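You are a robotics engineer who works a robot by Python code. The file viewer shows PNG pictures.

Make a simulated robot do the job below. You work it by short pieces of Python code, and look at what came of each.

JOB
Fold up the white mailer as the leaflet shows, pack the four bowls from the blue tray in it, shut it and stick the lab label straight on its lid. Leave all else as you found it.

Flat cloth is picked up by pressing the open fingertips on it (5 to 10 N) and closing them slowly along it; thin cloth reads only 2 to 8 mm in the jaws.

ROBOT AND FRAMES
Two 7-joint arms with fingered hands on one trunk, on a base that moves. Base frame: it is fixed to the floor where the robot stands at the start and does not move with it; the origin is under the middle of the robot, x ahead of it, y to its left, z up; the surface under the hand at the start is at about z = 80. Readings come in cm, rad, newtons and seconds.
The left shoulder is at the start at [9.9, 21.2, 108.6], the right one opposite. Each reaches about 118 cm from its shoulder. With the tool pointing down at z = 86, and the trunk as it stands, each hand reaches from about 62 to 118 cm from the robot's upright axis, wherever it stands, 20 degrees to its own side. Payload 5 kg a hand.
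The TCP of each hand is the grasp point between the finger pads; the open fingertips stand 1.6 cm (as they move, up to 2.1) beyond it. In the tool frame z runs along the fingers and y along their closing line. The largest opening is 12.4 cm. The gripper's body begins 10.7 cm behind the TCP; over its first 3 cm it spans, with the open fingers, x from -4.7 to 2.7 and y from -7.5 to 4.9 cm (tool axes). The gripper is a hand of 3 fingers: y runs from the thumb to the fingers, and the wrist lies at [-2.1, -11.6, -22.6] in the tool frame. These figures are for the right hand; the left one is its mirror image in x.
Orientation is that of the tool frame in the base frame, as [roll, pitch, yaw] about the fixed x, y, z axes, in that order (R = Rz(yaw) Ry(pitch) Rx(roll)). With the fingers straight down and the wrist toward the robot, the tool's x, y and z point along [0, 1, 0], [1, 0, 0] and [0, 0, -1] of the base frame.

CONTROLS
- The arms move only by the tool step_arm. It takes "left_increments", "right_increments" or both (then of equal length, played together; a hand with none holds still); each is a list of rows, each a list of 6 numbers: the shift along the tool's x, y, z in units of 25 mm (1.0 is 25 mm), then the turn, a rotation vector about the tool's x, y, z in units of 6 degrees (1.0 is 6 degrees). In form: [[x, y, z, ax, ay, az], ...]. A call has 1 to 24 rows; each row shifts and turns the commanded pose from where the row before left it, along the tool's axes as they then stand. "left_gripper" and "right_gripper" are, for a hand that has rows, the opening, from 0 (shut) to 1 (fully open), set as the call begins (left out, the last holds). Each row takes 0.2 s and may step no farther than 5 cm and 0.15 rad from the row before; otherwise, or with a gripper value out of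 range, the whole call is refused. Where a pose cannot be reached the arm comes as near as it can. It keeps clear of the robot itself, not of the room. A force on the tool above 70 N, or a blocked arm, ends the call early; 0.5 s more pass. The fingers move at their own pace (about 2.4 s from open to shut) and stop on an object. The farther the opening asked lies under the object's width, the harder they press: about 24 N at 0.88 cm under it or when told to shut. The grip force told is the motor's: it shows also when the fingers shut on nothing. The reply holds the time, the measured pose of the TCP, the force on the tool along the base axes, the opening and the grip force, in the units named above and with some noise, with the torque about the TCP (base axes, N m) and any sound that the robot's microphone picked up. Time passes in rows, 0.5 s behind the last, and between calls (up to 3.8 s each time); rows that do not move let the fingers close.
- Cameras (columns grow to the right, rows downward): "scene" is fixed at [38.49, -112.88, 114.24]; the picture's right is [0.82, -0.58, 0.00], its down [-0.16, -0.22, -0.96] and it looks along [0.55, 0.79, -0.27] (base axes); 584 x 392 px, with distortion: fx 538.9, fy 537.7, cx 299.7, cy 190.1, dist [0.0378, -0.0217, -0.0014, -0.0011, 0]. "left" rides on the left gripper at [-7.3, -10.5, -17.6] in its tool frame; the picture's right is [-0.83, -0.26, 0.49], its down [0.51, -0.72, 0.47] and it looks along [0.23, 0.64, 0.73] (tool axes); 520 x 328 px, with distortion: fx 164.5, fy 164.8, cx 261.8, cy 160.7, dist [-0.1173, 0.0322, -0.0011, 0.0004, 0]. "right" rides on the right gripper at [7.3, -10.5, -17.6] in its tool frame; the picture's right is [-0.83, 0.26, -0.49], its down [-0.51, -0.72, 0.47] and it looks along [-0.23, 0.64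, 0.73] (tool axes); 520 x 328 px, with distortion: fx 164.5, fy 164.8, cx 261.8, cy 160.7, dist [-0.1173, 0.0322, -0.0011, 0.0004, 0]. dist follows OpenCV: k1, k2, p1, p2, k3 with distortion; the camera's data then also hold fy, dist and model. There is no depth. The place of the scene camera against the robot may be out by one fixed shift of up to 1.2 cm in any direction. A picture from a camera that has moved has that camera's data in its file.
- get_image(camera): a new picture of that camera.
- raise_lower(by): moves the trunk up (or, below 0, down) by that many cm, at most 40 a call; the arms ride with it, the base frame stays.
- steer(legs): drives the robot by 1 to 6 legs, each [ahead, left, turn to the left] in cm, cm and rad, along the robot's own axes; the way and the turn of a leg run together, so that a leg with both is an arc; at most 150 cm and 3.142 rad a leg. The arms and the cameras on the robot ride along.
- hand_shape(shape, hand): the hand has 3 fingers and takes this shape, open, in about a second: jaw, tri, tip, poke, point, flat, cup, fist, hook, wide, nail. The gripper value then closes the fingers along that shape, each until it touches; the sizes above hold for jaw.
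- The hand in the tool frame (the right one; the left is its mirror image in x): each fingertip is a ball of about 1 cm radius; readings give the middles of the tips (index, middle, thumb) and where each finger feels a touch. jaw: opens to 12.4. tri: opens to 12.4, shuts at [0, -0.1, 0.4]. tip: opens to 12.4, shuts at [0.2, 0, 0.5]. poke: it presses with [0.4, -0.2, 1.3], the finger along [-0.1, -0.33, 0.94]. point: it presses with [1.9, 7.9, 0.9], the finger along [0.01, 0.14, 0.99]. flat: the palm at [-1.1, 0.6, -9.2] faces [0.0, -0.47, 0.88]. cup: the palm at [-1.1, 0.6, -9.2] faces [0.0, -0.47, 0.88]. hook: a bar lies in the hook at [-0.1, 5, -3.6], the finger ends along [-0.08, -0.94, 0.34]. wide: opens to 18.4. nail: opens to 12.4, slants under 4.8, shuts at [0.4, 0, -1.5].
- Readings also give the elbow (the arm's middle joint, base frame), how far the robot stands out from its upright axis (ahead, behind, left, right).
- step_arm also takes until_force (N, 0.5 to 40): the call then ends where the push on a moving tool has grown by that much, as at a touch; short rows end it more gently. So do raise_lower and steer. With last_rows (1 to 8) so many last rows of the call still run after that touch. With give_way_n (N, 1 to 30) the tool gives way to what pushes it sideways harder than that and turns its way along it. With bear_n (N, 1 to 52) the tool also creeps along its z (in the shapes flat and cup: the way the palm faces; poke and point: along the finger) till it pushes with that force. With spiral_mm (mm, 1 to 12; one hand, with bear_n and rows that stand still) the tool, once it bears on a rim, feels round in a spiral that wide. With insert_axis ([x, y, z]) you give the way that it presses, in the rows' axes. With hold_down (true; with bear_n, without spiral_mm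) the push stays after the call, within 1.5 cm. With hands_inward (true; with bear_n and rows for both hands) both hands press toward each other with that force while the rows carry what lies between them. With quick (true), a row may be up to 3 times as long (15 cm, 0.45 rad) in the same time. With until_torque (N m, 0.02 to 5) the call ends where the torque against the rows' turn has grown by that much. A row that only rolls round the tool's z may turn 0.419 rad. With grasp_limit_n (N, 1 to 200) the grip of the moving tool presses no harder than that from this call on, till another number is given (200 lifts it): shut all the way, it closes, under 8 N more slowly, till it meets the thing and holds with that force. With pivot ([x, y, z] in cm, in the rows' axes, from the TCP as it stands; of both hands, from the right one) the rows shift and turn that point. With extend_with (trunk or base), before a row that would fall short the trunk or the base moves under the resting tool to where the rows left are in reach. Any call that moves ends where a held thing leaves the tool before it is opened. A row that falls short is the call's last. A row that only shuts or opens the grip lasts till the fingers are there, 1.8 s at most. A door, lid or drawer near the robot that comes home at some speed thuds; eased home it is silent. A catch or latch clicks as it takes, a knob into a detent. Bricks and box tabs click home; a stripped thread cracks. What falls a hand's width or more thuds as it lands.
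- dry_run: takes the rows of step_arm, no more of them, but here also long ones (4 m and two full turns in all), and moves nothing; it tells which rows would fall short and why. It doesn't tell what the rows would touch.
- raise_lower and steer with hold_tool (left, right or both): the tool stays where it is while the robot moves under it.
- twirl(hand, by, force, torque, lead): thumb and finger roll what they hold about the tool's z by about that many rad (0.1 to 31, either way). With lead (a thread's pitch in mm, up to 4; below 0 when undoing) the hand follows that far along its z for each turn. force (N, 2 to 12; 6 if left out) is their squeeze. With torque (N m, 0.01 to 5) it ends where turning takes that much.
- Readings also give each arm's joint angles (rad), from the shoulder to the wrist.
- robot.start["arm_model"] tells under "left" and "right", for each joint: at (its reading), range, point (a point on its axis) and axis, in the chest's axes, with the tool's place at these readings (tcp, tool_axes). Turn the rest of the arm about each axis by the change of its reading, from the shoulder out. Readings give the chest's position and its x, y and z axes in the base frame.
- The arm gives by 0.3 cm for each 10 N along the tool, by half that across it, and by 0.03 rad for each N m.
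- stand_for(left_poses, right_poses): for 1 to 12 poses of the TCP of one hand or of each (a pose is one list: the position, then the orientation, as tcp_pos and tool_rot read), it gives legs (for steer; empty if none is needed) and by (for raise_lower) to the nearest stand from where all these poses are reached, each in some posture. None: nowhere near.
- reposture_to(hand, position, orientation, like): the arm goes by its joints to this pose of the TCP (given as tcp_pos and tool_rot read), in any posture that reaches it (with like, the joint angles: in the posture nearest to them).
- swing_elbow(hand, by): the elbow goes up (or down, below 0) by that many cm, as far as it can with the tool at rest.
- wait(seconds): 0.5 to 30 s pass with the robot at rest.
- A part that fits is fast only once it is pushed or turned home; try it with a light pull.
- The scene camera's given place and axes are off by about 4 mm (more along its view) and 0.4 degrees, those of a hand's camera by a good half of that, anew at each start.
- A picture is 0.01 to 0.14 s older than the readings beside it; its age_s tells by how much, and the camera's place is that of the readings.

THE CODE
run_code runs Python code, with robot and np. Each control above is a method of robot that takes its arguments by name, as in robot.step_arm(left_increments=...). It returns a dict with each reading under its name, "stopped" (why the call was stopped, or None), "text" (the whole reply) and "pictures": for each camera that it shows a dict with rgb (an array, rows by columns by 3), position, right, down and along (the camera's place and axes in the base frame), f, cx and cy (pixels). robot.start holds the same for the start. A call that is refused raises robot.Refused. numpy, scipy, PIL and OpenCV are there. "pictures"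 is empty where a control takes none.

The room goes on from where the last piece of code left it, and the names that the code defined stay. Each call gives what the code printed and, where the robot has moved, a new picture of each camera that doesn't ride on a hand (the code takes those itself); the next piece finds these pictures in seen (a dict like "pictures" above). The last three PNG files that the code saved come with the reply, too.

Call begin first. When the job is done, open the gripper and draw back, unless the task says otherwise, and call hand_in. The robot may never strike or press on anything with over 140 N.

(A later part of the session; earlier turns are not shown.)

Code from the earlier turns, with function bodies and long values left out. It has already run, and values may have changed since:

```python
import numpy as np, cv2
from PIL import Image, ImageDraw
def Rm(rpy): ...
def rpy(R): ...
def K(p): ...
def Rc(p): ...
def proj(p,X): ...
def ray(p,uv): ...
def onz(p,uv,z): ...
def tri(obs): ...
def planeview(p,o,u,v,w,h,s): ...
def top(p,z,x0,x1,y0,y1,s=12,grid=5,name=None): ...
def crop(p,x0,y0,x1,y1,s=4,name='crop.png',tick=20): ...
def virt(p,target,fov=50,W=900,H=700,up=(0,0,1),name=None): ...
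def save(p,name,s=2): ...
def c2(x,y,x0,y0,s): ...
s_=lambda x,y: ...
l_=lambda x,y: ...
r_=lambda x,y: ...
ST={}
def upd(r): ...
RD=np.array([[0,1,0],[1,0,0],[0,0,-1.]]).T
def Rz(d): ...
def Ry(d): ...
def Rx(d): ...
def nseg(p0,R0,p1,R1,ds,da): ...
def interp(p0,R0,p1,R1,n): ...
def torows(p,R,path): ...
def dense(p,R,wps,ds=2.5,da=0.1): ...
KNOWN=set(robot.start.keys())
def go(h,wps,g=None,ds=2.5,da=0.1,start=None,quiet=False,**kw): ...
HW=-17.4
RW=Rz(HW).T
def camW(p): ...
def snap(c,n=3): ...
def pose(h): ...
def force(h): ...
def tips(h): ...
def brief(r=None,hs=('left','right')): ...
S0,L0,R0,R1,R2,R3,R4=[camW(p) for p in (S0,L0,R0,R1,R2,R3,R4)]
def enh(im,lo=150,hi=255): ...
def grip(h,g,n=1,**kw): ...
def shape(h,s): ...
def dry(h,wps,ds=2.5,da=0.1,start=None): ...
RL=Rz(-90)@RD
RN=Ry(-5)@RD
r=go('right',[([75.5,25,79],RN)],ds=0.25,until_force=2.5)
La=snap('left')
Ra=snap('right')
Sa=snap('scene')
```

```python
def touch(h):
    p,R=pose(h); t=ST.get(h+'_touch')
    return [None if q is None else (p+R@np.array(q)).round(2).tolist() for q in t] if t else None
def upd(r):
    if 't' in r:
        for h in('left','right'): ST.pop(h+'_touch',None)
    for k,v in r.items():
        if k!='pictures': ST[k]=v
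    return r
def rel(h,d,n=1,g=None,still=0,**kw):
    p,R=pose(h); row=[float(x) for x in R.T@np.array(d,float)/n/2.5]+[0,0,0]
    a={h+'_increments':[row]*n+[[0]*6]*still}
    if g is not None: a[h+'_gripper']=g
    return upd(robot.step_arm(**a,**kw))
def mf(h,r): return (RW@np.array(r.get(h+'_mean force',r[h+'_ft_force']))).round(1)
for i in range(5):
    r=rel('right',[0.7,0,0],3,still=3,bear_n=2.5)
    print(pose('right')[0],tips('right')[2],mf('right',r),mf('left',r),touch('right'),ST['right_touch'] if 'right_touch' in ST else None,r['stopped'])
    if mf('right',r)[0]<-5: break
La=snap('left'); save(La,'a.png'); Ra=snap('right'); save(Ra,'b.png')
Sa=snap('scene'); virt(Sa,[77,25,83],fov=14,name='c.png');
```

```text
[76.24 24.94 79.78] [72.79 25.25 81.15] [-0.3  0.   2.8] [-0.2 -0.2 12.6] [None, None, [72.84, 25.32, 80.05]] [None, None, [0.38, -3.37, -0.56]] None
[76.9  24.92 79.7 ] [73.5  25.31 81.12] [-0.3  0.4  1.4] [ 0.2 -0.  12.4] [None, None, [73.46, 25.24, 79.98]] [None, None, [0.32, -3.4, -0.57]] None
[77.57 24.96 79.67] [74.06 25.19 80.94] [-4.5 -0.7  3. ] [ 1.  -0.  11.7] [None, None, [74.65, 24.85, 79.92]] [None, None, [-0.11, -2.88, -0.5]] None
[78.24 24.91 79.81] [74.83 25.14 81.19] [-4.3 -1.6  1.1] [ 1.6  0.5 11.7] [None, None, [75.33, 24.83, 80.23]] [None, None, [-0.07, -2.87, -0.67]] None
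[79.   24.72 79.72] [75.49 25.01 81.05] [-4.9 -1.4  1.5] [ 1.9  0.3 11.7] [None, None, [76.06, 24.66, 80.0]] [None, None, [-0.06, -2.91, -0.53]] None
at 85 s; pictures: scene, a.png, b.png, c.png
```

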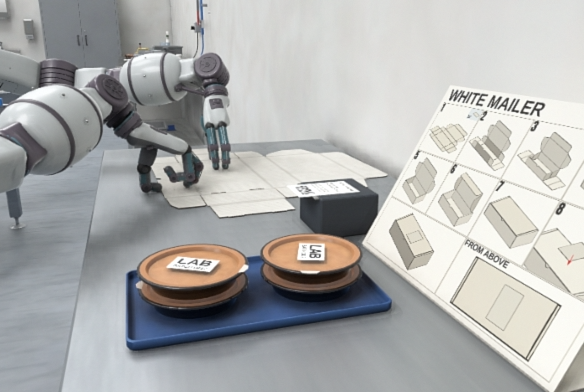

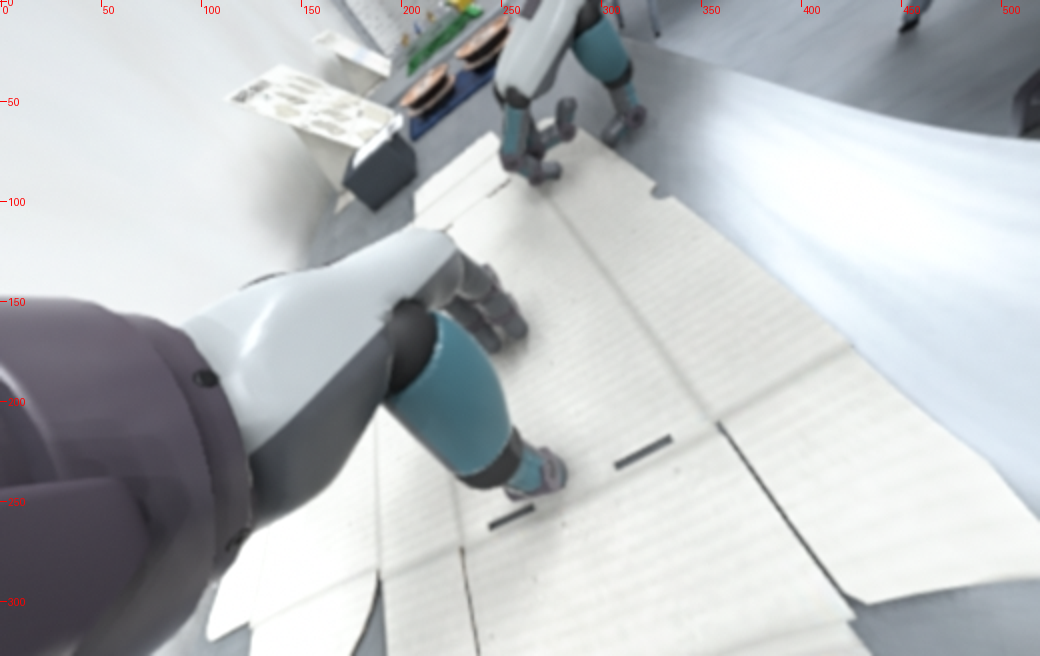

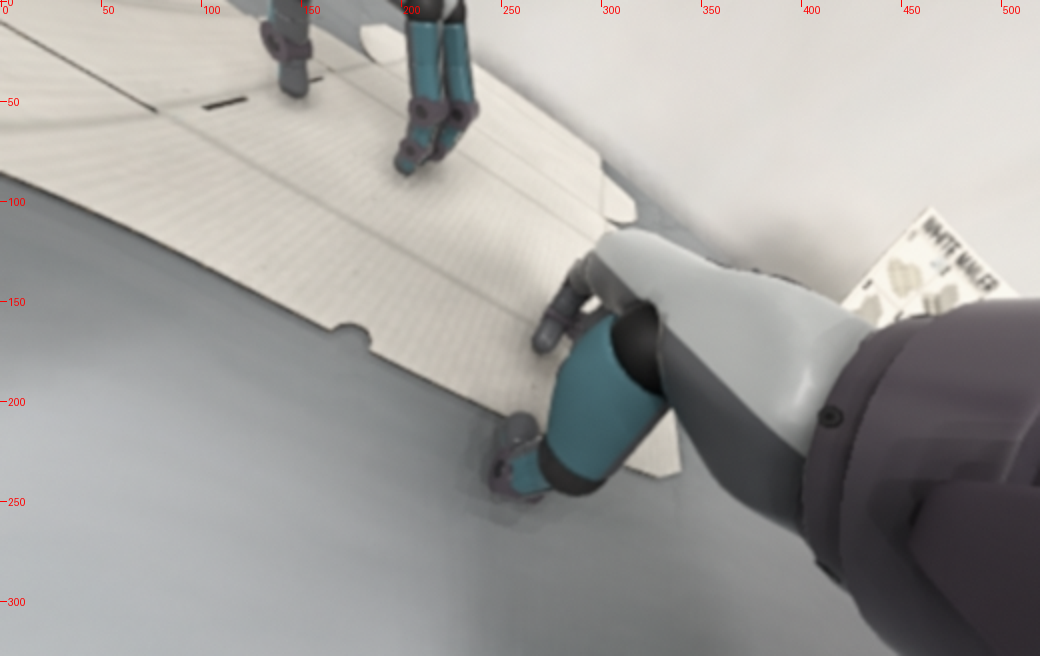

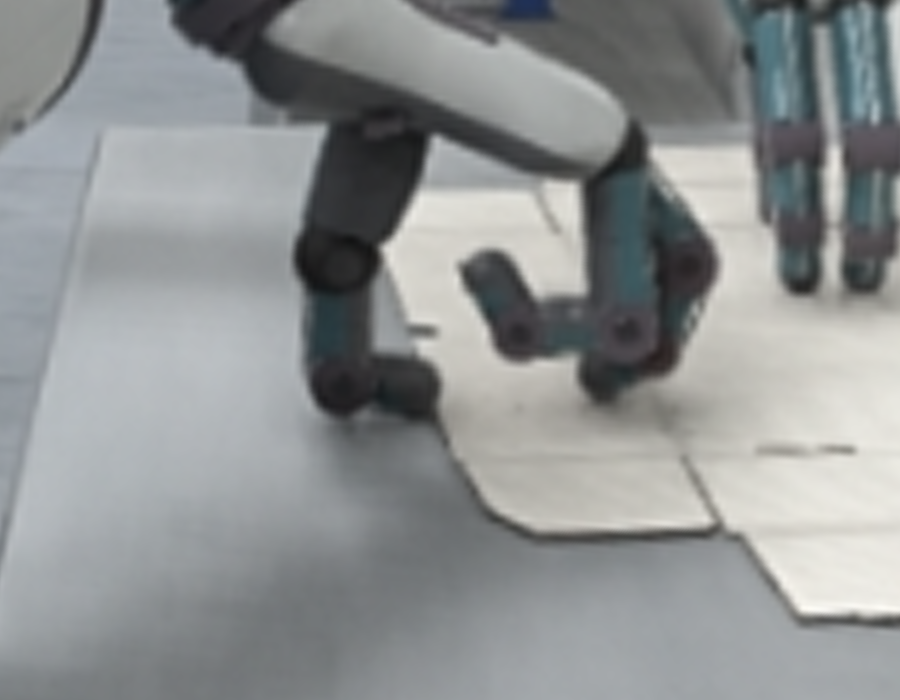

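```python
for i in range(3):
    r=rel('right',[0.25,0,0.4],2,still=3)
    print(pose('right')[0],tips('right')[2],mf('right',r),mf('left',r),touch('right'),r['stopped'])
Ra=snap('right'); save(Ra,'b.png')
Sa=snap('scene'); virt(Sa,[77,25,83],fov=14,name='c.png');
```

```text
[79.2  24.72 80.17] [75.81 25.1  81.49] [-3.8 -1.2 -0.7] [ 2.1  0.2 12. ] [None, None, [76.58, 24.58, 80.43]] None
[79.55 24.89 80.37] [76.09 25.14 81.74] [ 0.   0.  -0.2] [ 1.9  0.  12.5] None None
[79.82 24.92 80.97] [76.38 25.21 82.32] [ 0.3  0.2 -0.2] [ 2.   0.1 12.4] None None
at 89 s; pictures: scene, b.png, c.png
```

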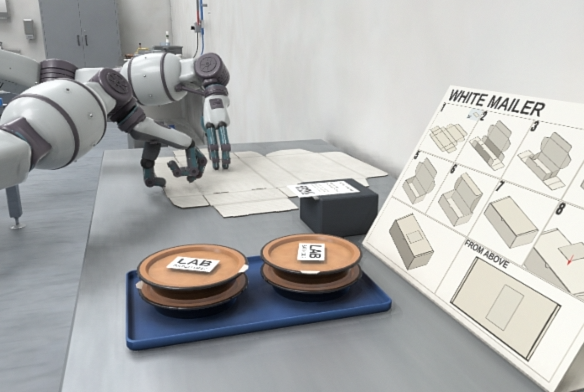

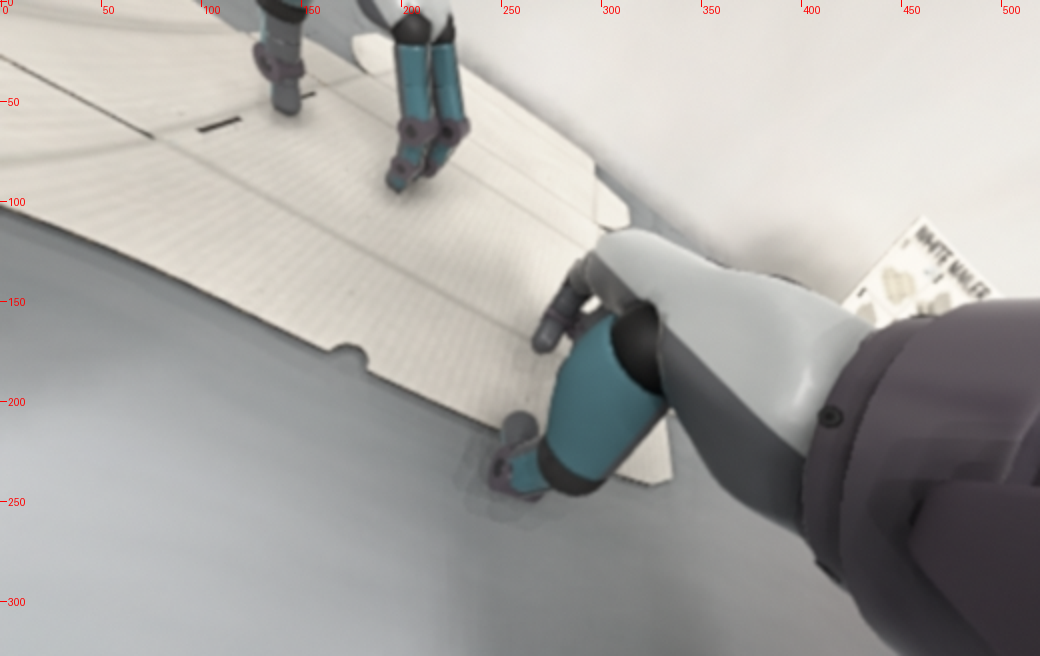

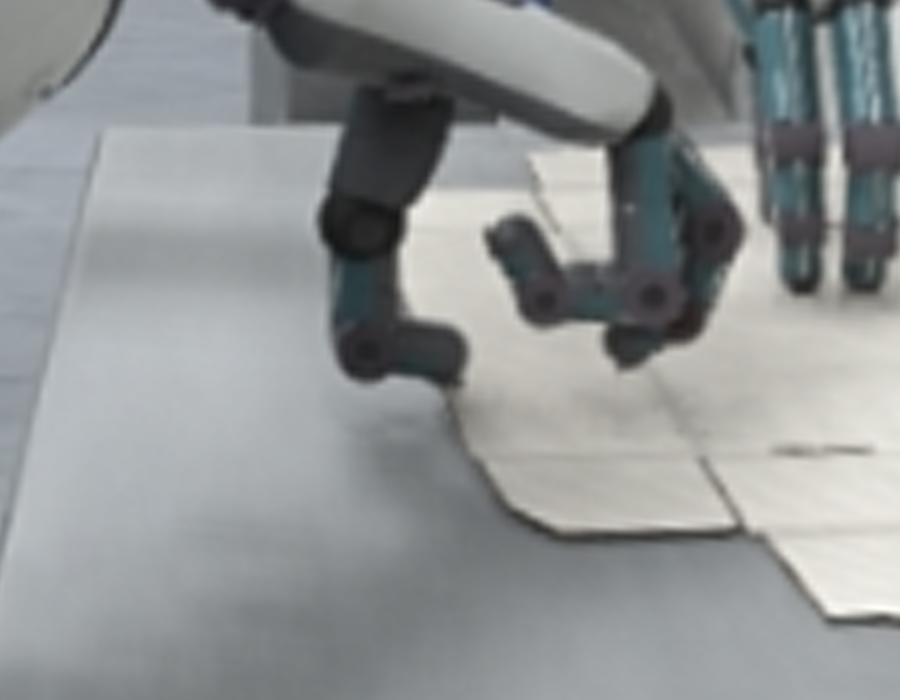

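```python
r=go('right',[([78,22,88],RN),([82,14,94],RD)])
shape('right','jaw')
src5=r'''
HX,HY,HH=8.4,16.9,7.85
def T(R=np.eye(3),p=(0,0,0)):
    M=np.eye(4); M[:3,:3]=R; M[:3,3]=p; return M
def model(b,a={}):
    # b: x,y,yaw(deg); a: crease angles in deg
    g=lambda k:a.get(k,0.)
    B=T(Rz(b[2]),(b[0],b[1],80.1)); P={}; Fr={}
    def add(n,M,pts): P[n]=(np.c_[np.array(pts,float),np.zeros(len(pts)),np.ones(len(pts))]@M.T)[:,:3]; Fr[n]=M
    def child(M,p,yaw,ang): return M@T(Rz(yaw),(p[0],p[1],0))@T(Ry(-ang))
    rect=lambda l,w:[(0,-w),(l,-w),(l,w),(0,w)]
    add('base',B,[(-HX,-HY),(HX,-HY),(HX,HY),(-HX,HY)])
    F=child(B,(-HX,0),180,g('F')); add('F',F,rect(7.75,16.7))
    Bk=child(B,(HX,0),0,g('B')); add('B',Bk,rect(7.9,16.7))
    Ld=child(Bk,(7.9,0),0,g('lid')); add('lid',Ld,rect(16.35,16.25))
    Tk=child(Ld,(16.35,0),0,g('tuck')); add('tuck',Tk,[(0,-15.9),(6,-15.9),(7.4,-14.5),(7.4,14.5),(6,15.9),(0,15.9)])
    for s,n in((1,'L'),(-1,'R')):
        add('eF'+n,child(F,(0,-s*16.7),-s*90,g('eF'+n)),[(0,s*.25),(8.1,s*.25),(8.1,s*6),(5.8,s*7.4),(0,s*7.6)])
        add('eB'+n,child(Bk,(0,s*16.7),s*90,g('eB'+n)),[(0,-s*.25),(8.1,-s*.25),(8.1,-s*6),(5.8,-s*7.4),(0,-s*7.6)])
        add('d'+n,child(Ld,(0,s*16.25),s*90,g('d'+n)),[(0,0),(2.5,-s*1.2),(5,-s*3.7),(7,-s*7.5),(7,-s*13.2),(0,-s*15.9)])
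        O=child(B,(0,s*HY),s*90,g('o'+n)); add('o'+n,O,rect(7.9,8.35))
        Sp=child(O,(7.9,0),0,g('s'+n)); add('s'+n,Sp,rect(.7,8.3))
        I=child(Sp,(.7,0),0,g('i'+n)); add('i'+n,I,[(0,-8.1),(7.65,-7.85),(7.65,7.85),(0,8.1)])
        for k,x in enumerate((-4.45,4.45)): add('slot%s%d'%(n,k),B,[(x-1.75,s*16.25),(x+1.75,s*16.25),(x+1.75,s*16.65),(x-1.75,s*16.65)])
    return P,Fr
def overlay(p,b,a={},only=None,s=1,name=None,col=(255,0,0)):
    P,_=model(b,a); im=cv2.resize(p['rgb'],None,fx=s,fy=s,interpolation=cv2.INTER_CUBIC) if s!=1 else p['rgb'].copy()
    ov=im.copy()
    for n,q in P.items():
        if only and n not in only: continue
        for i in range(len(q)):
            L=q[i]+np.linspace(0,1,16)[:,None]*(q[(i+1)%len(q)]-q[i]); uv=(proj(p,L)+.5)*s-.5
            uv=uv[uv[:,0]>-5e3]
            if len(uv)>1: cv2.polylines(ov,[(uv*16).round().astype(np.int32)],False,col,1,cv2.LINE_AA,4)
    im=cv2.addWeighted(im,.45,ov,.55,0)
    if name: Image.fromarray(im).save(name)
    return im
'''
open('lib5.py','w').write(src5); exec(src5)
from scipy.optimize import least_squares
Ra=snap('right'); La=snap('left')
top(Ra,80.2,65,135,5,75,14,5,'a.png');
top(La,80.2,65,135,5,75,14,5,'b.png');
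overlay(R4,(91.3,36.1,0.3),s=2,name='c.png');
```

```text
t=91.2 R p=[81.98 14.02 94.03] F=[0.5 0.3 0.5] op=4.48 g=0.0 |   {'left_still pressing with': 12, 'left_touch': [None, [1.07, 5.21, 1.56], [-0.4, -6.06, 1.52]]}
at 93 s; pictures: scene, a.png, b.png, c.png
```

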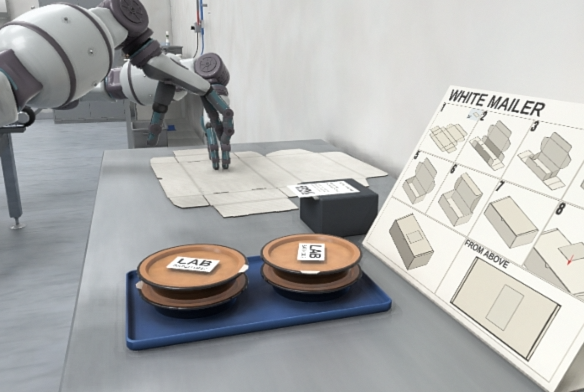

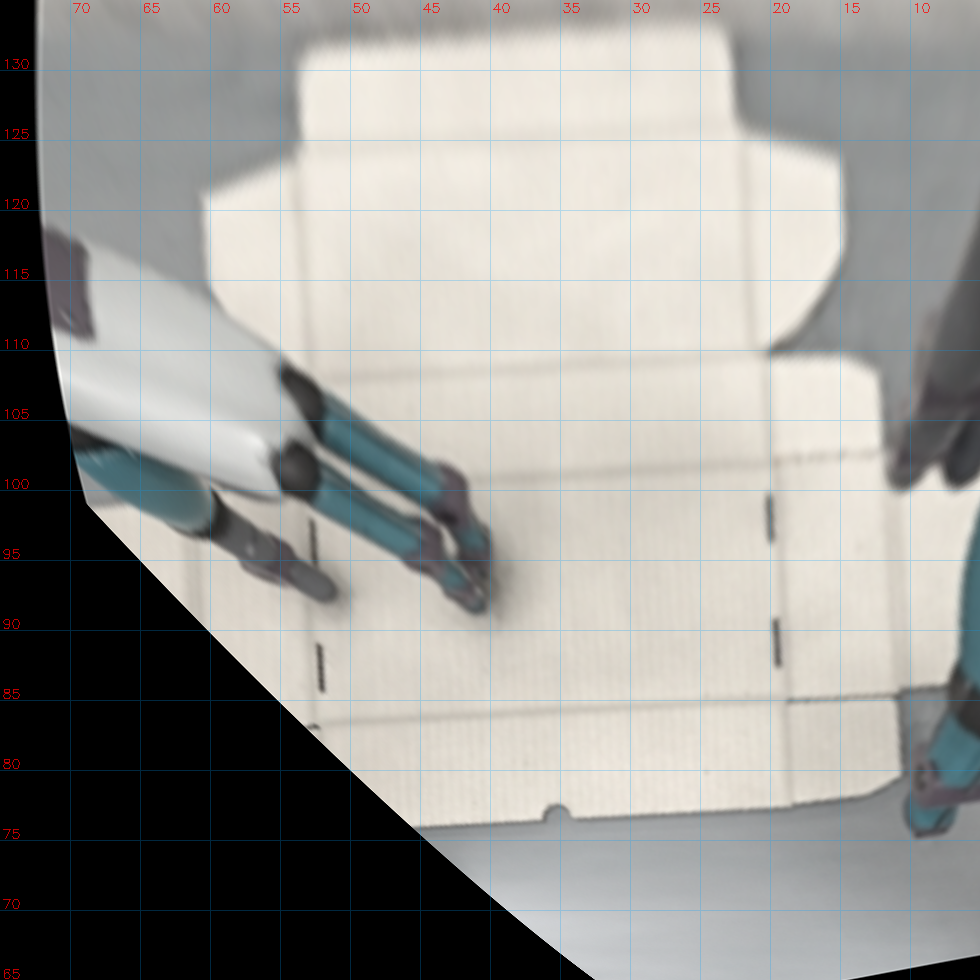

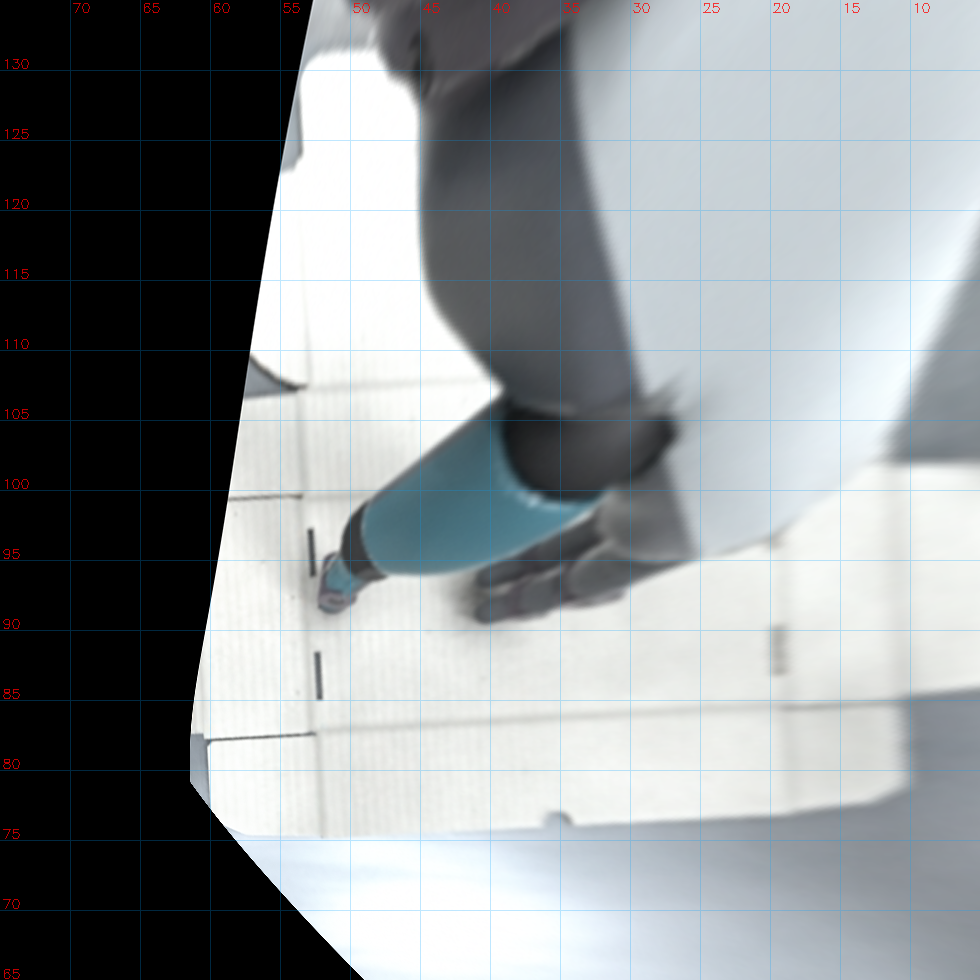

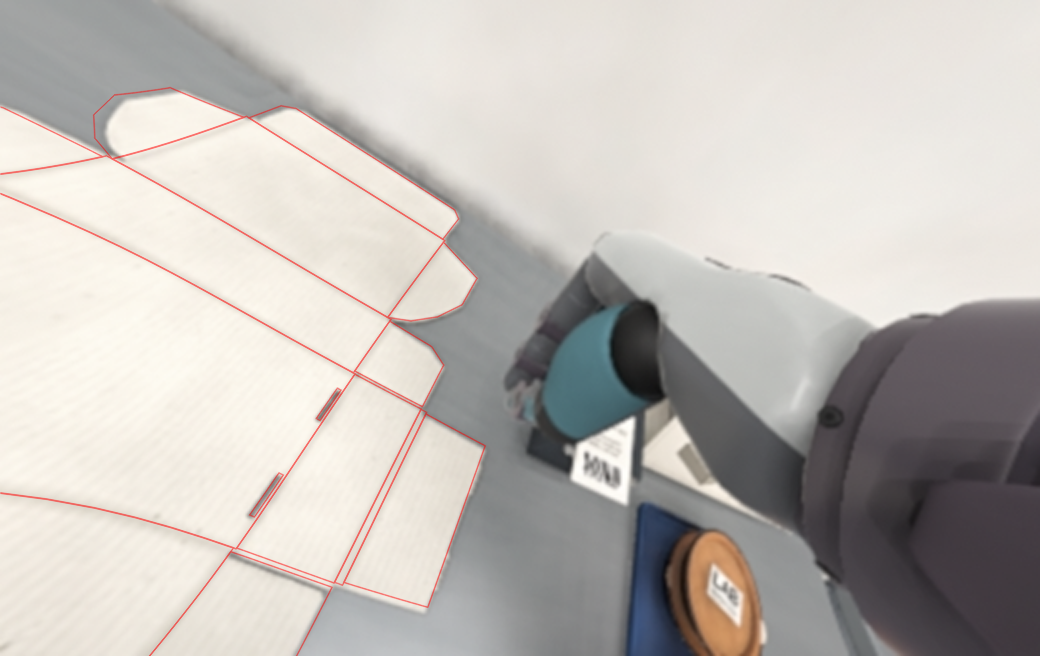

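```python
r=go('right',[([70,8,100],RD)])
p,R=pose('left')
r=go('left',[(p+[-6,0,0],Rz(-3)@R)],ds=0.8,bear_n=7,hold_down=True)
print(ST['left_wrist_torque'],touch('left'))
Ra=snap('right'); 
top(Ra,80.2,50,125,5,75,12,5,'a.png');
```

```text
t=94.3 R p=[69.82  8.03 99.84] F=[-0.1  0.3  0.3] op=12.29 g=0.1 |   {'left_still pressing with': 12, 'left_touch': [None, [1.09, 5.13, 1.62], [-0.44, -6.03, 1.45]]}
t=96.4 L p=[85.93 45.98 81.78] F=[ 2.5 -0.8  6.2] op=8.93 g=0.0 |   {'left_still pressing with': 7, 'left_touch': [None, [1.11, 5.33, 1.5], [0.1, -5.62, 1.32]]}
[-0.34, -0.02, 0.14] [None, [86.81, 40.59, 80.33], [86.3, 51.58, 80.41]]
at 96 s; pictures: scene, a.png
```

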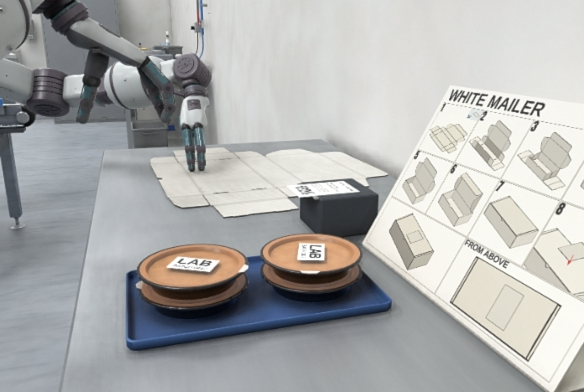

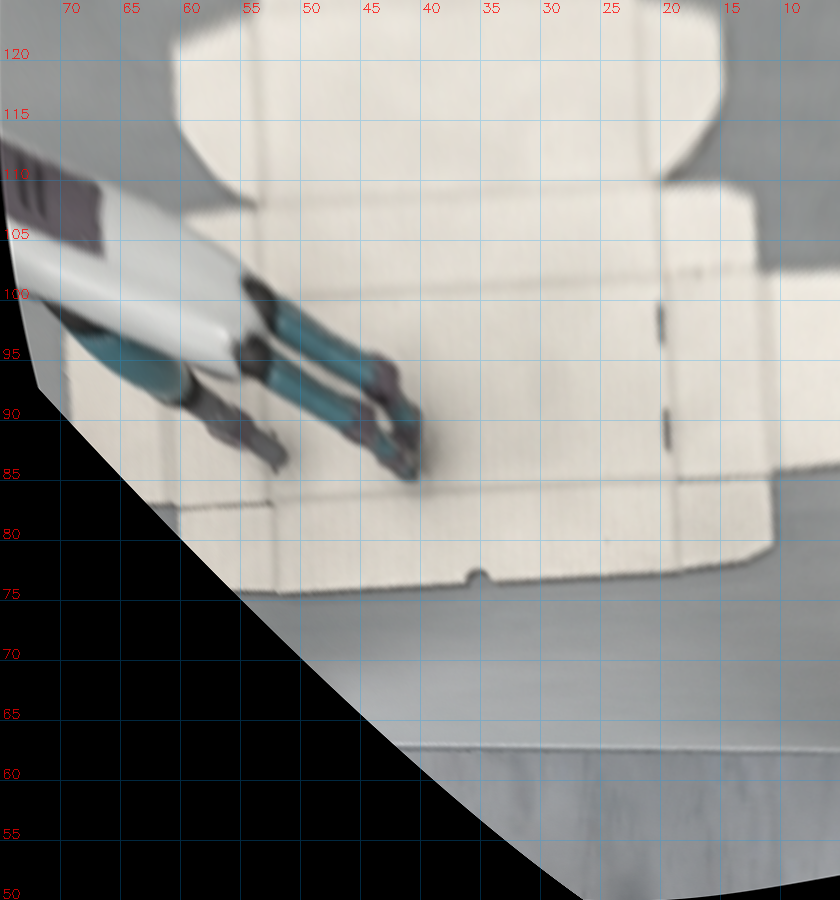

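```python
src6=r'''
def go2(wl,wr,gl=None,gr=None,ds=2.5,da=0.1,still=0,quiet=False,**kw):
    # wl, wr: equally long waypoint lists
    (pl,Rl),(pr,Rr)=pose('left'),pose('right'); PL=[];PR=[]
    a,A,b,B=pl,Rl,pr,Rr
    for (ql,Ql),(qr,Qr) in zip(wl,wr):
        ql=a if ql is None else np.array(ql,float); qr=b if qr is None else np.array(qr,float); Ql=A if Ql is None else Ql; Qr=B if Qr is None else Qr
        n=max(nseg(a,A,ql,Ql,ds,da),nseg(b,B,qr,Qr,ds,da))
        PL+=interp(a,A,ql,Ql,n); PR+=interp(b,B,qr,Qr,n); a,A,b,B=ql,Ql,qr,Qr
    rl=torows(pl,Rl,PL)+[[0]*6]*still; rr=torows(pr,Rr,PR)+[[0]*6]*still
    for i in range(0,len(rl),24):
        a=dict(left_increments=rl[i:i+24],right_increments=rr[i:i+24])
        if gl is not None: a['left_gripper']=gl
        if gr is not None: a['right_gripper']=gr
        r=upd(robot.step_arm(**a,**kw))
        if not quiet or r['stopped']: brief(r)
        if r['stopped']: break
    return r
def brief(r=None,hs=('left','right')):
    s=''
    for h in hs:
        s+=f"{h[0].upper()} p={pose(h)[0]} F={mf(h,r) if r else force(h).round(1)} op={ST[h+'_opening']} g={ST[h+'_grasp_force']} {'T='+str(touch(h)) if touch(h) else ''} | "
    ex={k:v for k,v in (r or {}).items() if k not in KNOWN and not any(w in k for w in('allow a turn','_touch','mean force','stopped in'))}
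    print(f"t={ST['t']}",s,'STOP:'+str(r['stopped'])[:110] if r and r['stopped'] else '',ex if ex else '')
def robw():
    x,y,h=ST['robot x, y, heading']; q=RW@np.array([x,y,0]); return q[0],q[1],np.degrees(h)-HW
def drive(x,y,hd=0,**kw):
    a,b,h=robw(); d=Rz(-h)@np.array([x-a,y-b,0])
    legs=[[float(d[0]),float(d[1]),0.]]
    if abs(hd-h)>1: legs.append([0.,0.,float(np.radians(hd-h))])
    r=upd(robot.steer(legs=legs,**kw)); print('robot',np.array(robw())); brief(r); return r
def elbows(): print('elbows',RW@np.array(ST['left_elbow']),RW@np.array(ST['right_elbow']),'J',ST['left_joint angles'],ST['right_joint angles'])
'''
open('lib6.py','w').write(src6); exec(src6)
r=go('left',[(pose('left')[0]+[0,0,6],None),([80,50,92],RD)])
shape('left','flat'); shape('right','flat')
RF=Ry(10)@RD
print(RF@np.array([-1.53,12.51,-1.95]),RF@np.array([1.56,11.79,-2.91]))
r=go2([([80,48,92],RF),([80,48,84],RF)],[([80,24,92],RF),([80,24,84],RF)])
print(tips('left'),tips('right')); elbows()
```

```text
t=101.5 L p=[80.05 50.03 91.69] F=[ 0.3 -0.1 -0.1] op=8.88 g=0.0  |   
[12.66 -1.53 -0.25] [12.12  1.56  0.82]
t=107.1 L p=[80.03 47.83 83.97] F=[-1.5 -0.6  0.9] op=0.03 g=0.1  | R p=[79.7  23.96 83.97] F=[ 0.2  0.7 -0.3] op=0.01 g=0.1  |   
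[[92.21 46.22 84.78]
 [93.33 49.35 84.06]
 [87.86 42.65 88.38]] [[91.51 25.57 84.47]
 [92.92 22.41 84.08]
 [87.5  29.1  88.45]]
elbows [45.53 82.85 95.73] [ 45.59 -11.58  97.98] J [1.571, 0.609, -0.972, 1.784, 0.777, -1.604, 0.892] [1.613, 0.668, -1.035, 1.798, -2.32, 1.562, -2.215]
at 107 s; pictures: scene
```

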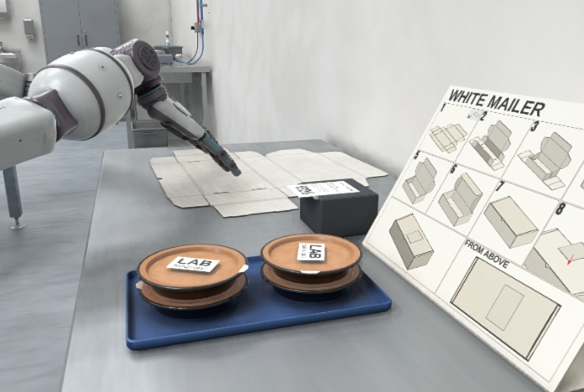

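```python
for h in('left','right'):
    r=rel(h,[0,0,-4],16,until_force=3); brief(r,(h,))
r=go2([(pose('left')[0]+[0,0,-.4],None)],[(pose('right')[0]+[0,0,-.4],None)],still=3)
r=go2([(pose('left')[0]+[-5,0,0],None)],[(pose('right')[0]+[-6.3,0,0],None)],ds=0.8,still=2)
Ra=snap('right'); 
top(Ra,80.2,50,125,5,75,12,5,'a.png');
```

```text
t=110.6 L p=[79.94 47.85 80.93] F=[-1.2  0.7  1.6] op=0.03 g=0.1 T=[None, [93.29, 49.35, 80.35], None] |  STOP:stopped in row 15 (left hand): the force on the tool changed by as much as was asked; the commanded pose now l 
t=114.0 R p=[79.72 23.93 80.75] F=[-0.4 -0.3  1.4] op=0.01 g=0.0 T=[None, [93.13, 22.43, 80.19], None] |  STOP:stopped in row 15 (right hand): the force on the tool changed by as much as was asked; the commanded pose now  
t=115.4 L p=[79.86 47.86 80.56] F=[-0.3 -0.1  2.3] op=0.03 g=0.0 T=[None, [93.27, 49.34, 80.27], None] | R p=[79.81 23.93 80.77] F=[-0.1 -0.   4.8] op=0.01 g=0.0 T=[None, [93.14, 22.39, 80.4], None] |   
t=117.9 L p=[74.91 47.87 80.81] F=[ 0.5 -0.1  2.2] op=0.03 g=0.2 T=[None, [88.19, 49.38, 80.41], None] | R p=[73.44 24.02 80.73] F=[1.4 0.1 4.1] op=0.01 g=0.1 T=[None, [86.81, 22.43, 80.33], None] |
at 118 s; pictures: scene, a.png
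```

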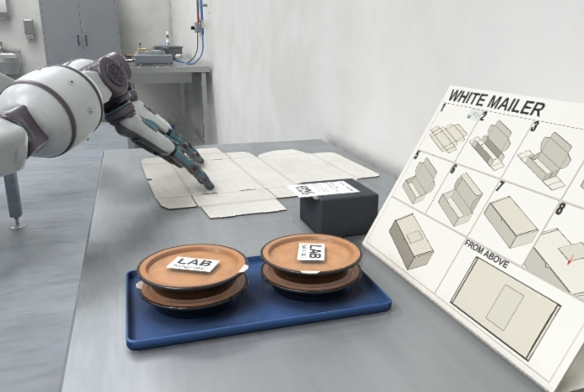

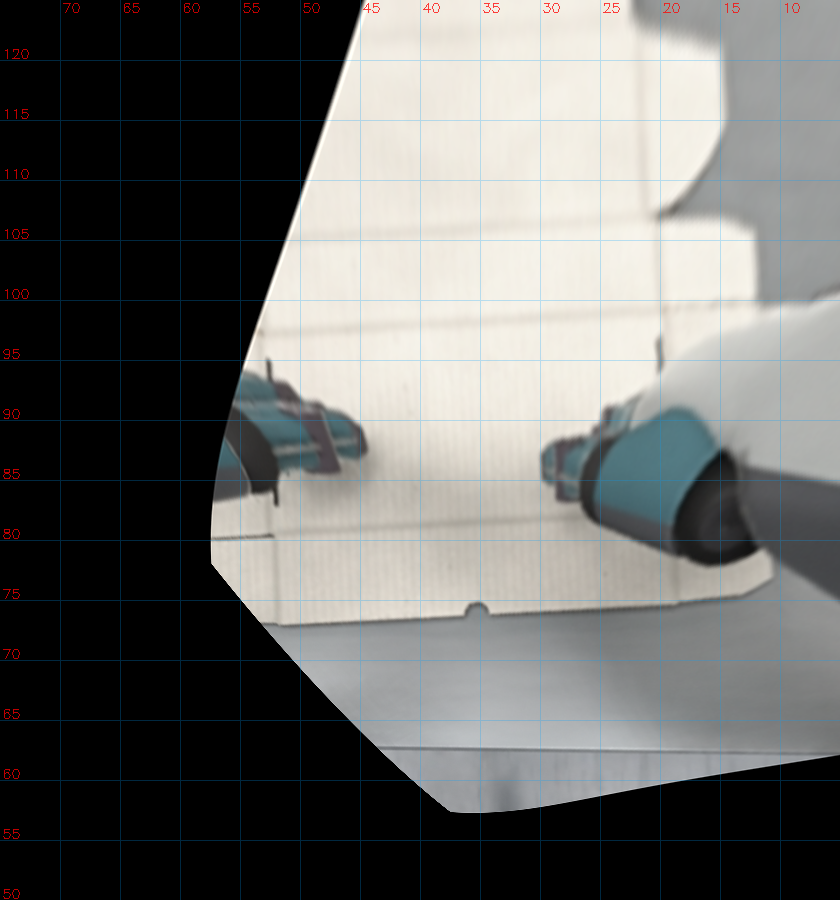

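```python
r=upd(robot.step_arm(left_increments=[[0]*6]*8,right_increments=[[0]*6]*8,bear_n=9)); brief(r)
r=go2([(pose('left')[0]+[-4,0,0],None)],[(pose('right')[0]+[-5.3,0,0],None)],ds=0.5,bear_n=9)
Ra=snap('right'); 
top(Ra,80.2,50,125,5,75,12,5,'a.png'); print(tips('left'),tips('right'))
```

```text
t=120.0 L p=[74.38 47.82 80.2 ] F=[1.4 0.4 4.5] op=0.03 g=0.0 T=[None, [87.92, 49.34, 80.31], None] | R p=[73.05 24.   80.35] F=[1.  0.2 5.7] op=0.01 g=0.0 T=[None, [86.56, 22.47, 80.25], None] |   
t=122.7 L p=[70.64 47.84 80.58] F=[ 1.6 -0.4  4.9] op=0.03 g=0.0 T=[None, [83.95, 49.33, 80.4], None] | R p=[68.   24.06 80.88] F=[ 0.4 -0.2  4.2] op=0.01 g=0.0 T=[None, [81.17, 22.57, 80.34], None] |   
[[82.78 46.25 81.85]
 [83.88 49.37 81.17]
 [78.3  42.69 85.29]] [[80.2  25.69 81.9 ]
 [81.2  22.53 81.12]
 [75.73 29.18 85.5 ]]
at 123 s; pictures: scene, a.png
```

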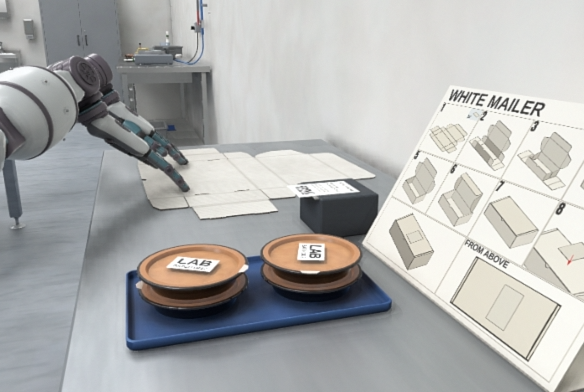

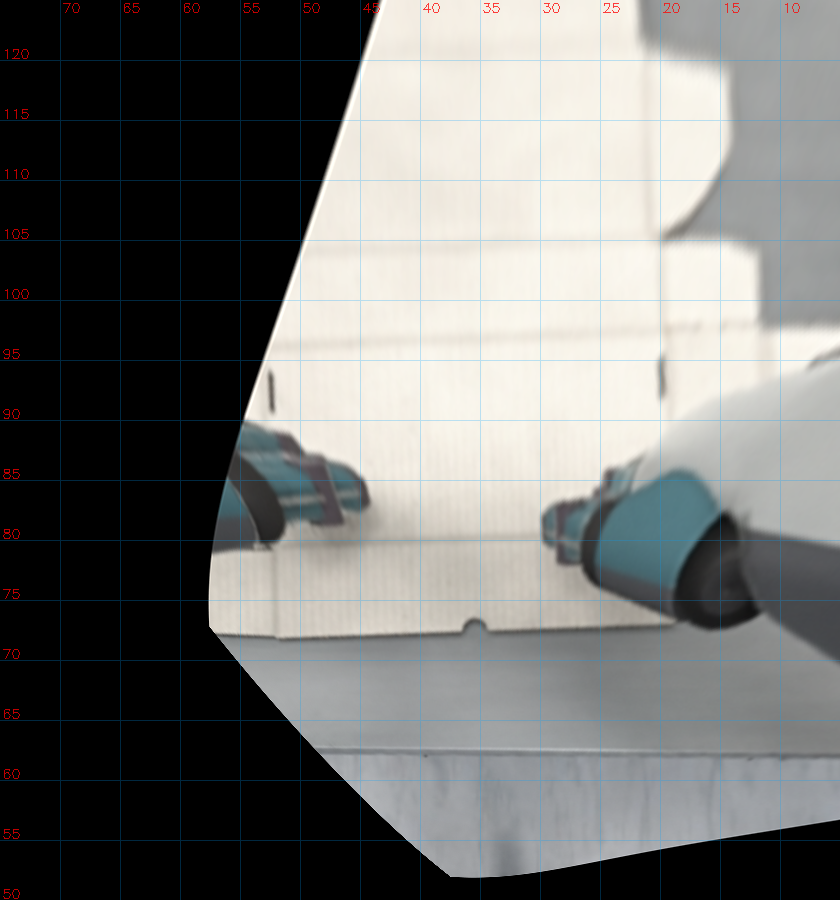

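```python
r=go2([(pose('left')[0]+[0,0,4],None),([86.5,64,85],RF)],[(pose('right')[0]+[0,0,4],None),([87,8,85],RF)])
for h in('left','right'):
    r=rel(h,[0,0,-2.5],2); r=rel(h,[0,0,-3],12,until_force=2.5); brief(r,(h,))
r=go2([(pose('left')[0]+[0,0,-.3],None)],[(pose('right')[0]+[0,0,-.3],None)],still=3)
pl,pr=pose('left')[0],pose('right')[0]
r=go2([([79,pl[1],pl[2]],None)],[([79,pr[1],pr[2]],None)],ds=0.7,still=2)
Ra=snap('right'); 
top(Ra,80.2,50,125,0,75,12,5,'a.png'); print(tips('left'),tips('right'))
```

```text
t=125.6 L p=[86.53 63.86 84.31] F=[-0.1  0.5  0.3] op=0.03 g=0.1  | R p=[87.17  7.95 84.45] F=[-0.1  0.2  1.2] op=0.01 g=0.1  |   
t=128.1 L p=[86.45 63.95 80.86] F=[0.1 0.4 1.5] op=0.03 g=0.1 T=[None, [99.78, 65.41, 79.92], None] |  STOP:stopped in row 6 (left hand): the force on the tool changed by as much as was asked; the commanded pose now li 
t=130.8 R p=[87.1   7.98 80.84] F=[-0.6 -0.2  1. ] op=0.01 g=0.2 T=[None, [100.41, 6.56, 80.12], None] |  STOP:stopped in row 7 (right hand): the force on the tool changed by as much as was asked; the commanded pose now l 
t=131.8 L p=[86.44 63.97 80.7 ] F=[-0.4  0.   2.2] op=0.03 g=0.0 T=[None, [99.87, 65.45, 79.91], None] | R p=[87.08  7.97 80.78] F=[-0.6  0.   2.9] op=0.01 g=0.0 T=[None, [100.43, 6.49, 80.01], None] |   
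t=134.8 L p=[79.12 63.98 80.71] F=[ 1.1 -0.1  2.7] op=0.03 g=0.0 T=[None, [92.43, 65.57, 79.98], None] | R p=[79.02  7.84 80.8 ] F=[1.1 0.1 2.9] op=0.01 g=0.0 T=[None, [92.15, 6.37, 80.09], None] |   
[[91.3  62.43 81.57]
 [92.45 65.49 80.73]
 [86.96 58.85 85.15]] [[91.24  9.5  81.6 ]
 [92.19  6.33 80.78]
 [86.83 12.97 85.28]]
at 135 s; pictures: scene, a.png
```

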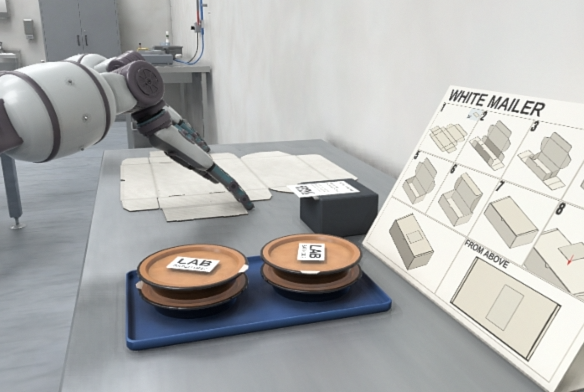

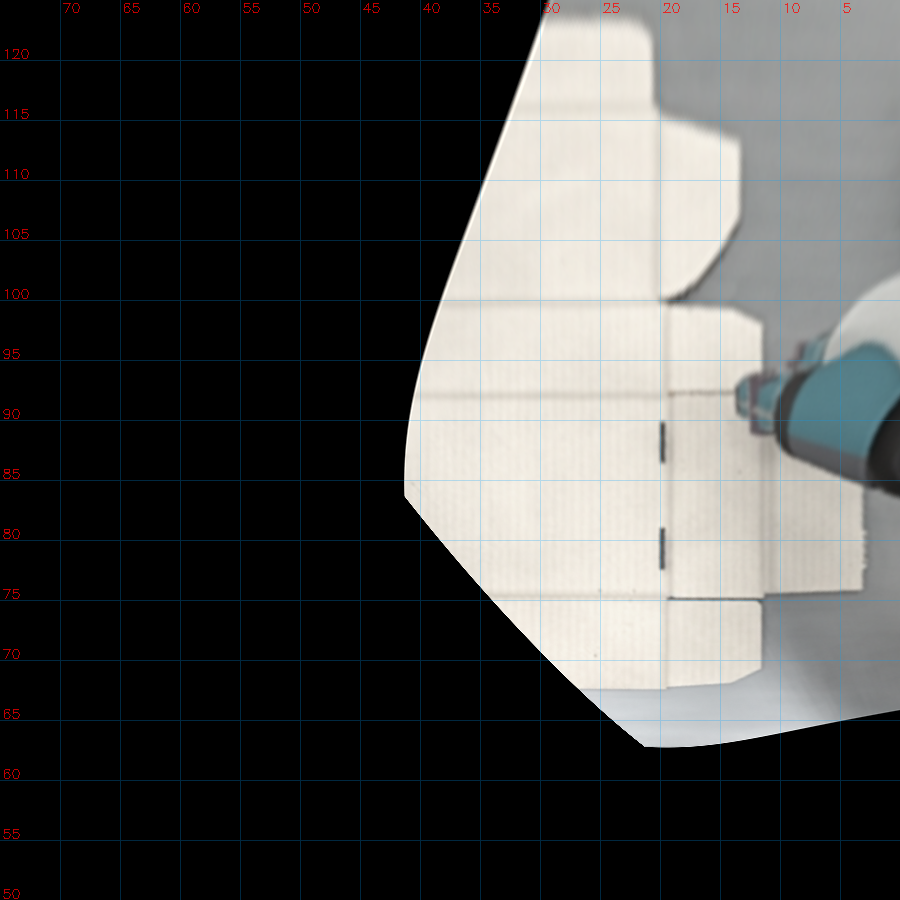

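```python
pl,pr=pose('left')[0],pose('right')[0]
r=go2([([67.8,pl[1],80.7],None)],[([67.7,pr[1],80.75],None)],ds=0.7,still=2)
r=go2([([68.5,pl[1],84],None),([74,56,96],RD)],[([68.5,pr[1],84],None),([74,16,96],RD)])
drive(-10,36)
Ra=snap('right'); La=snap('left')
top(Ra,80.2,50,125,0,75,12,5,'a.png');top(La,80.2,50,125,0,75,12,5,'b.png'); elbows()
```

```text
t=139.1 L p=[67.75 63.84 80.85] F=[0.  0.4 0.5] op=0.03 g=0.0 T=[None, [81.22, 65.33, 80.01], None] | R p=[67.93  7.95 81.  ] F=[ 0.3 -0.2  1.6] op=0.01 g=0.0 T=[None, [81.13, 6.45, 80.23], None] |   
t=141.3 L p=[74.07 56.19 95.7 ] F=[ 0.2  0.2 -0.3] op=0.03 g=0.2  | R p=[74.03 15.84 95.74] F=[ 1.  -0.2  0.6] op=0.01 g=0.0  |   
robot [-10.33  35.5    0.21]
t=143.2 L p=[62.26 55.36 95.78] F=[ 0.8  0.8 -0.1] op=0.03 g=0.0  | R p=[62.21 15.27 95.73] F=[ 0.   0.2 -0.1] op=0.01 g=0.1  |   
elbows [28.31 90.42 99.71] [ 27.28 -21.74 103.55] J [1.567, 0.831, -0.803, 2.087, 0.827, -1.665, 0.906] [1.662, 0.92, -0.932, 2.093, -2.248, 1.58, -2.176]
at 143 s; pictures: scene, a.png, b.png
```

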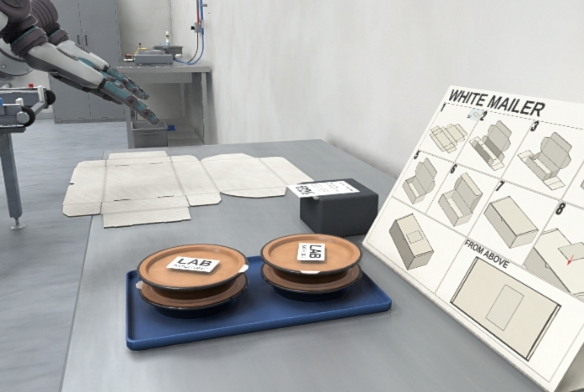

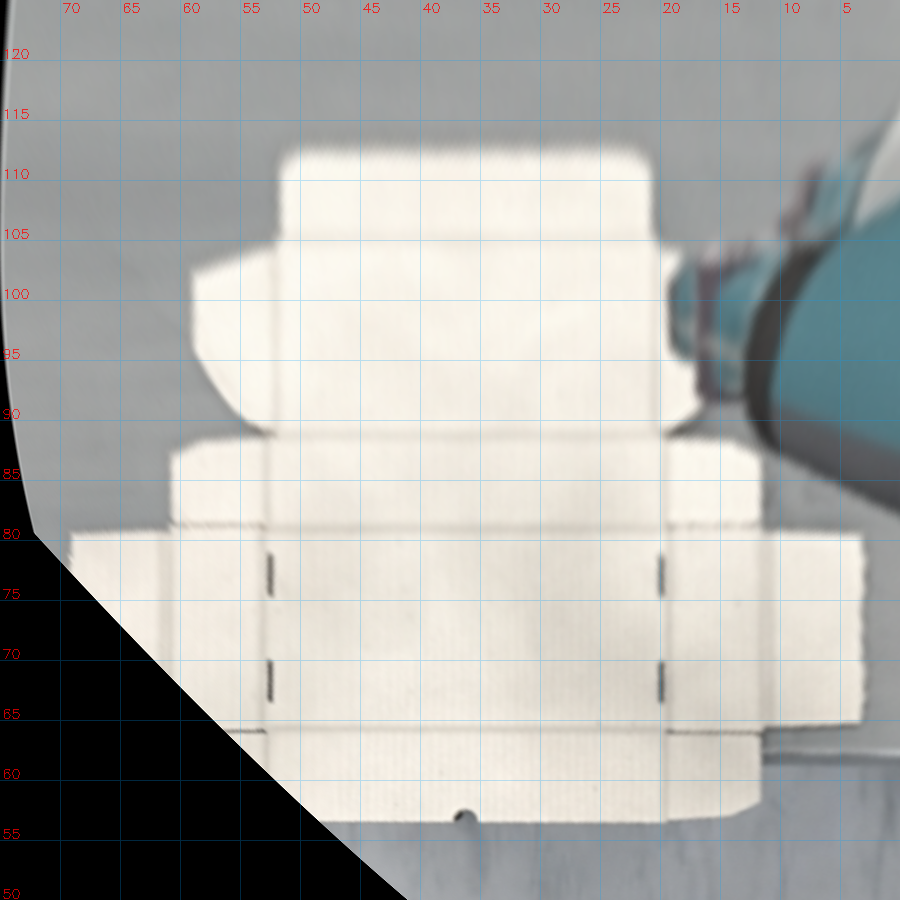

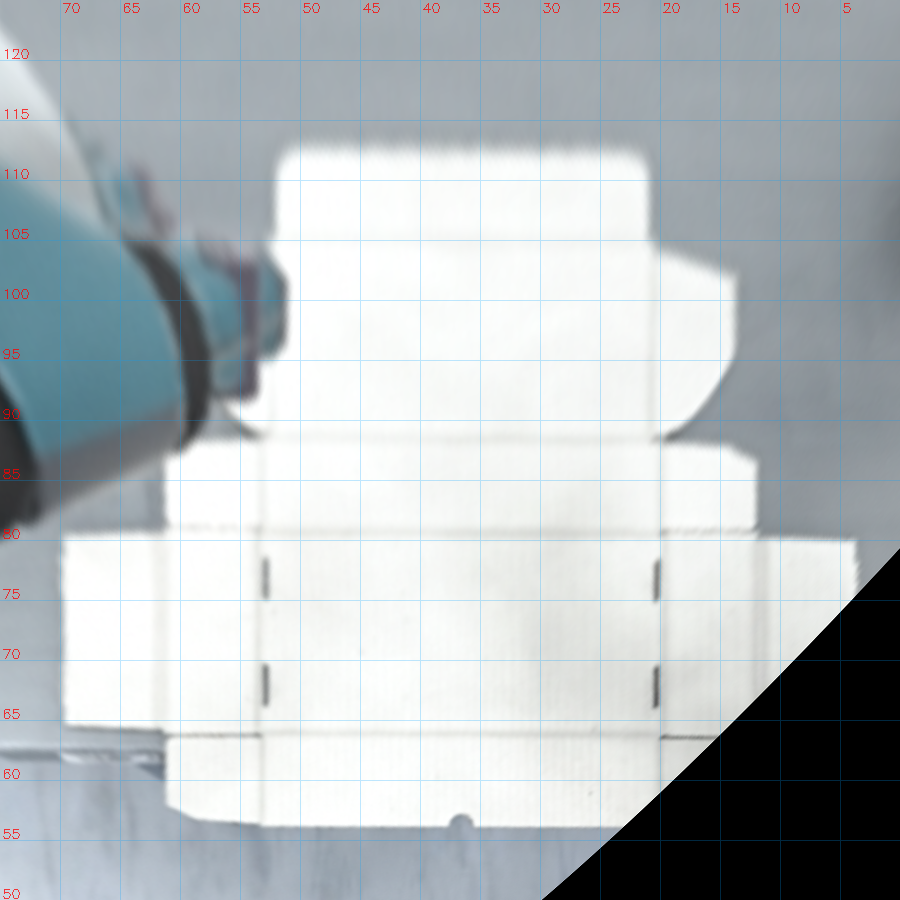

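```python
shape('left','jaw')
r=go('left',[([70,50,95],Rz(-45)@RD),([74.5,46,90],RL),([74.5,46,83],RL)],g=0.7)
r=rel('left',[0,0,-2],8,until_force=3); 
r=upd(robot.step_arm(left_increments=[[0]*6]*6,bear_n=14,hold_down=True)); brief(r)
def tipoff(h,i): return np.array(ST[h+'_fingertips'][i])
def at(pt,R,off): return (np.array(pt,float)-R@off,R)
off=tipoff('right',1); print(ST['right_fingertips'])
RA=Rz(8)@Ry(-10)@RD
def arcF(th,rad=6.3,y=27,cx=64.0,d=1.1):
    t=np.radians(th); return np.array([cx-rad*np.cos(t)-d*np.sin(t),y,80.1+rad*np.sin(t)-d*np.cos(t)])
print([ (RA@np.array(t)).round(1) for t in ST['right_fingertips']])
wp=[at([52,25,90],RA,off),at([52,27,77.5],RA,off),at([58,27,77.5],RA,off)]+[at(arcF(t),RA,off) for t in (30,60,90,120,140)]
d=dry('right',wp)
```

```text
t=148.4 L p=[74.53 45.94 82.84] F=[-0.5  0.8 -0.5] op=8.53 g=0.1  |   
t=151.9 L p=[74.42 46.04 81.84] F=[ 0.1 -0.1 11.5] op=8.76 g=0.1 T=[None, [75.49, 40.83, 80.31], [73.94, 52.19, 80.3]] | R p=[61.83 15.15 95.85] F=[ 0.  -0.  -0.1] op=0.01 g=0.1  |   {'left_still pressing with': 14}
[[1.65, 11.88, -2.97], [-1.46, 13.11, -2.46], [5.11, 6.88, -5.82]]
[array([10.8,  3.2,  5. ]), array([12.6,  0.3,  4.7]), array([5. , 5.9, 6.9])]
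right ['right hand would fall short: row 1, 2, 3 (row 1: joint 4 at its end (1 is at the shoulder); short by 8.6 cm and 0.07 rad; another posture of the arm reaches the last pose; with extend_with the robot looks for a place from which the rows are in reach)', 'right fingertips at the last pose, as now bent (base frame): [[72.5, 8.5, 85.2], [73.2, 5.2, 84.8], [67.7, 12.9, 87.1]]']
at 152 s; pictures: scene
```

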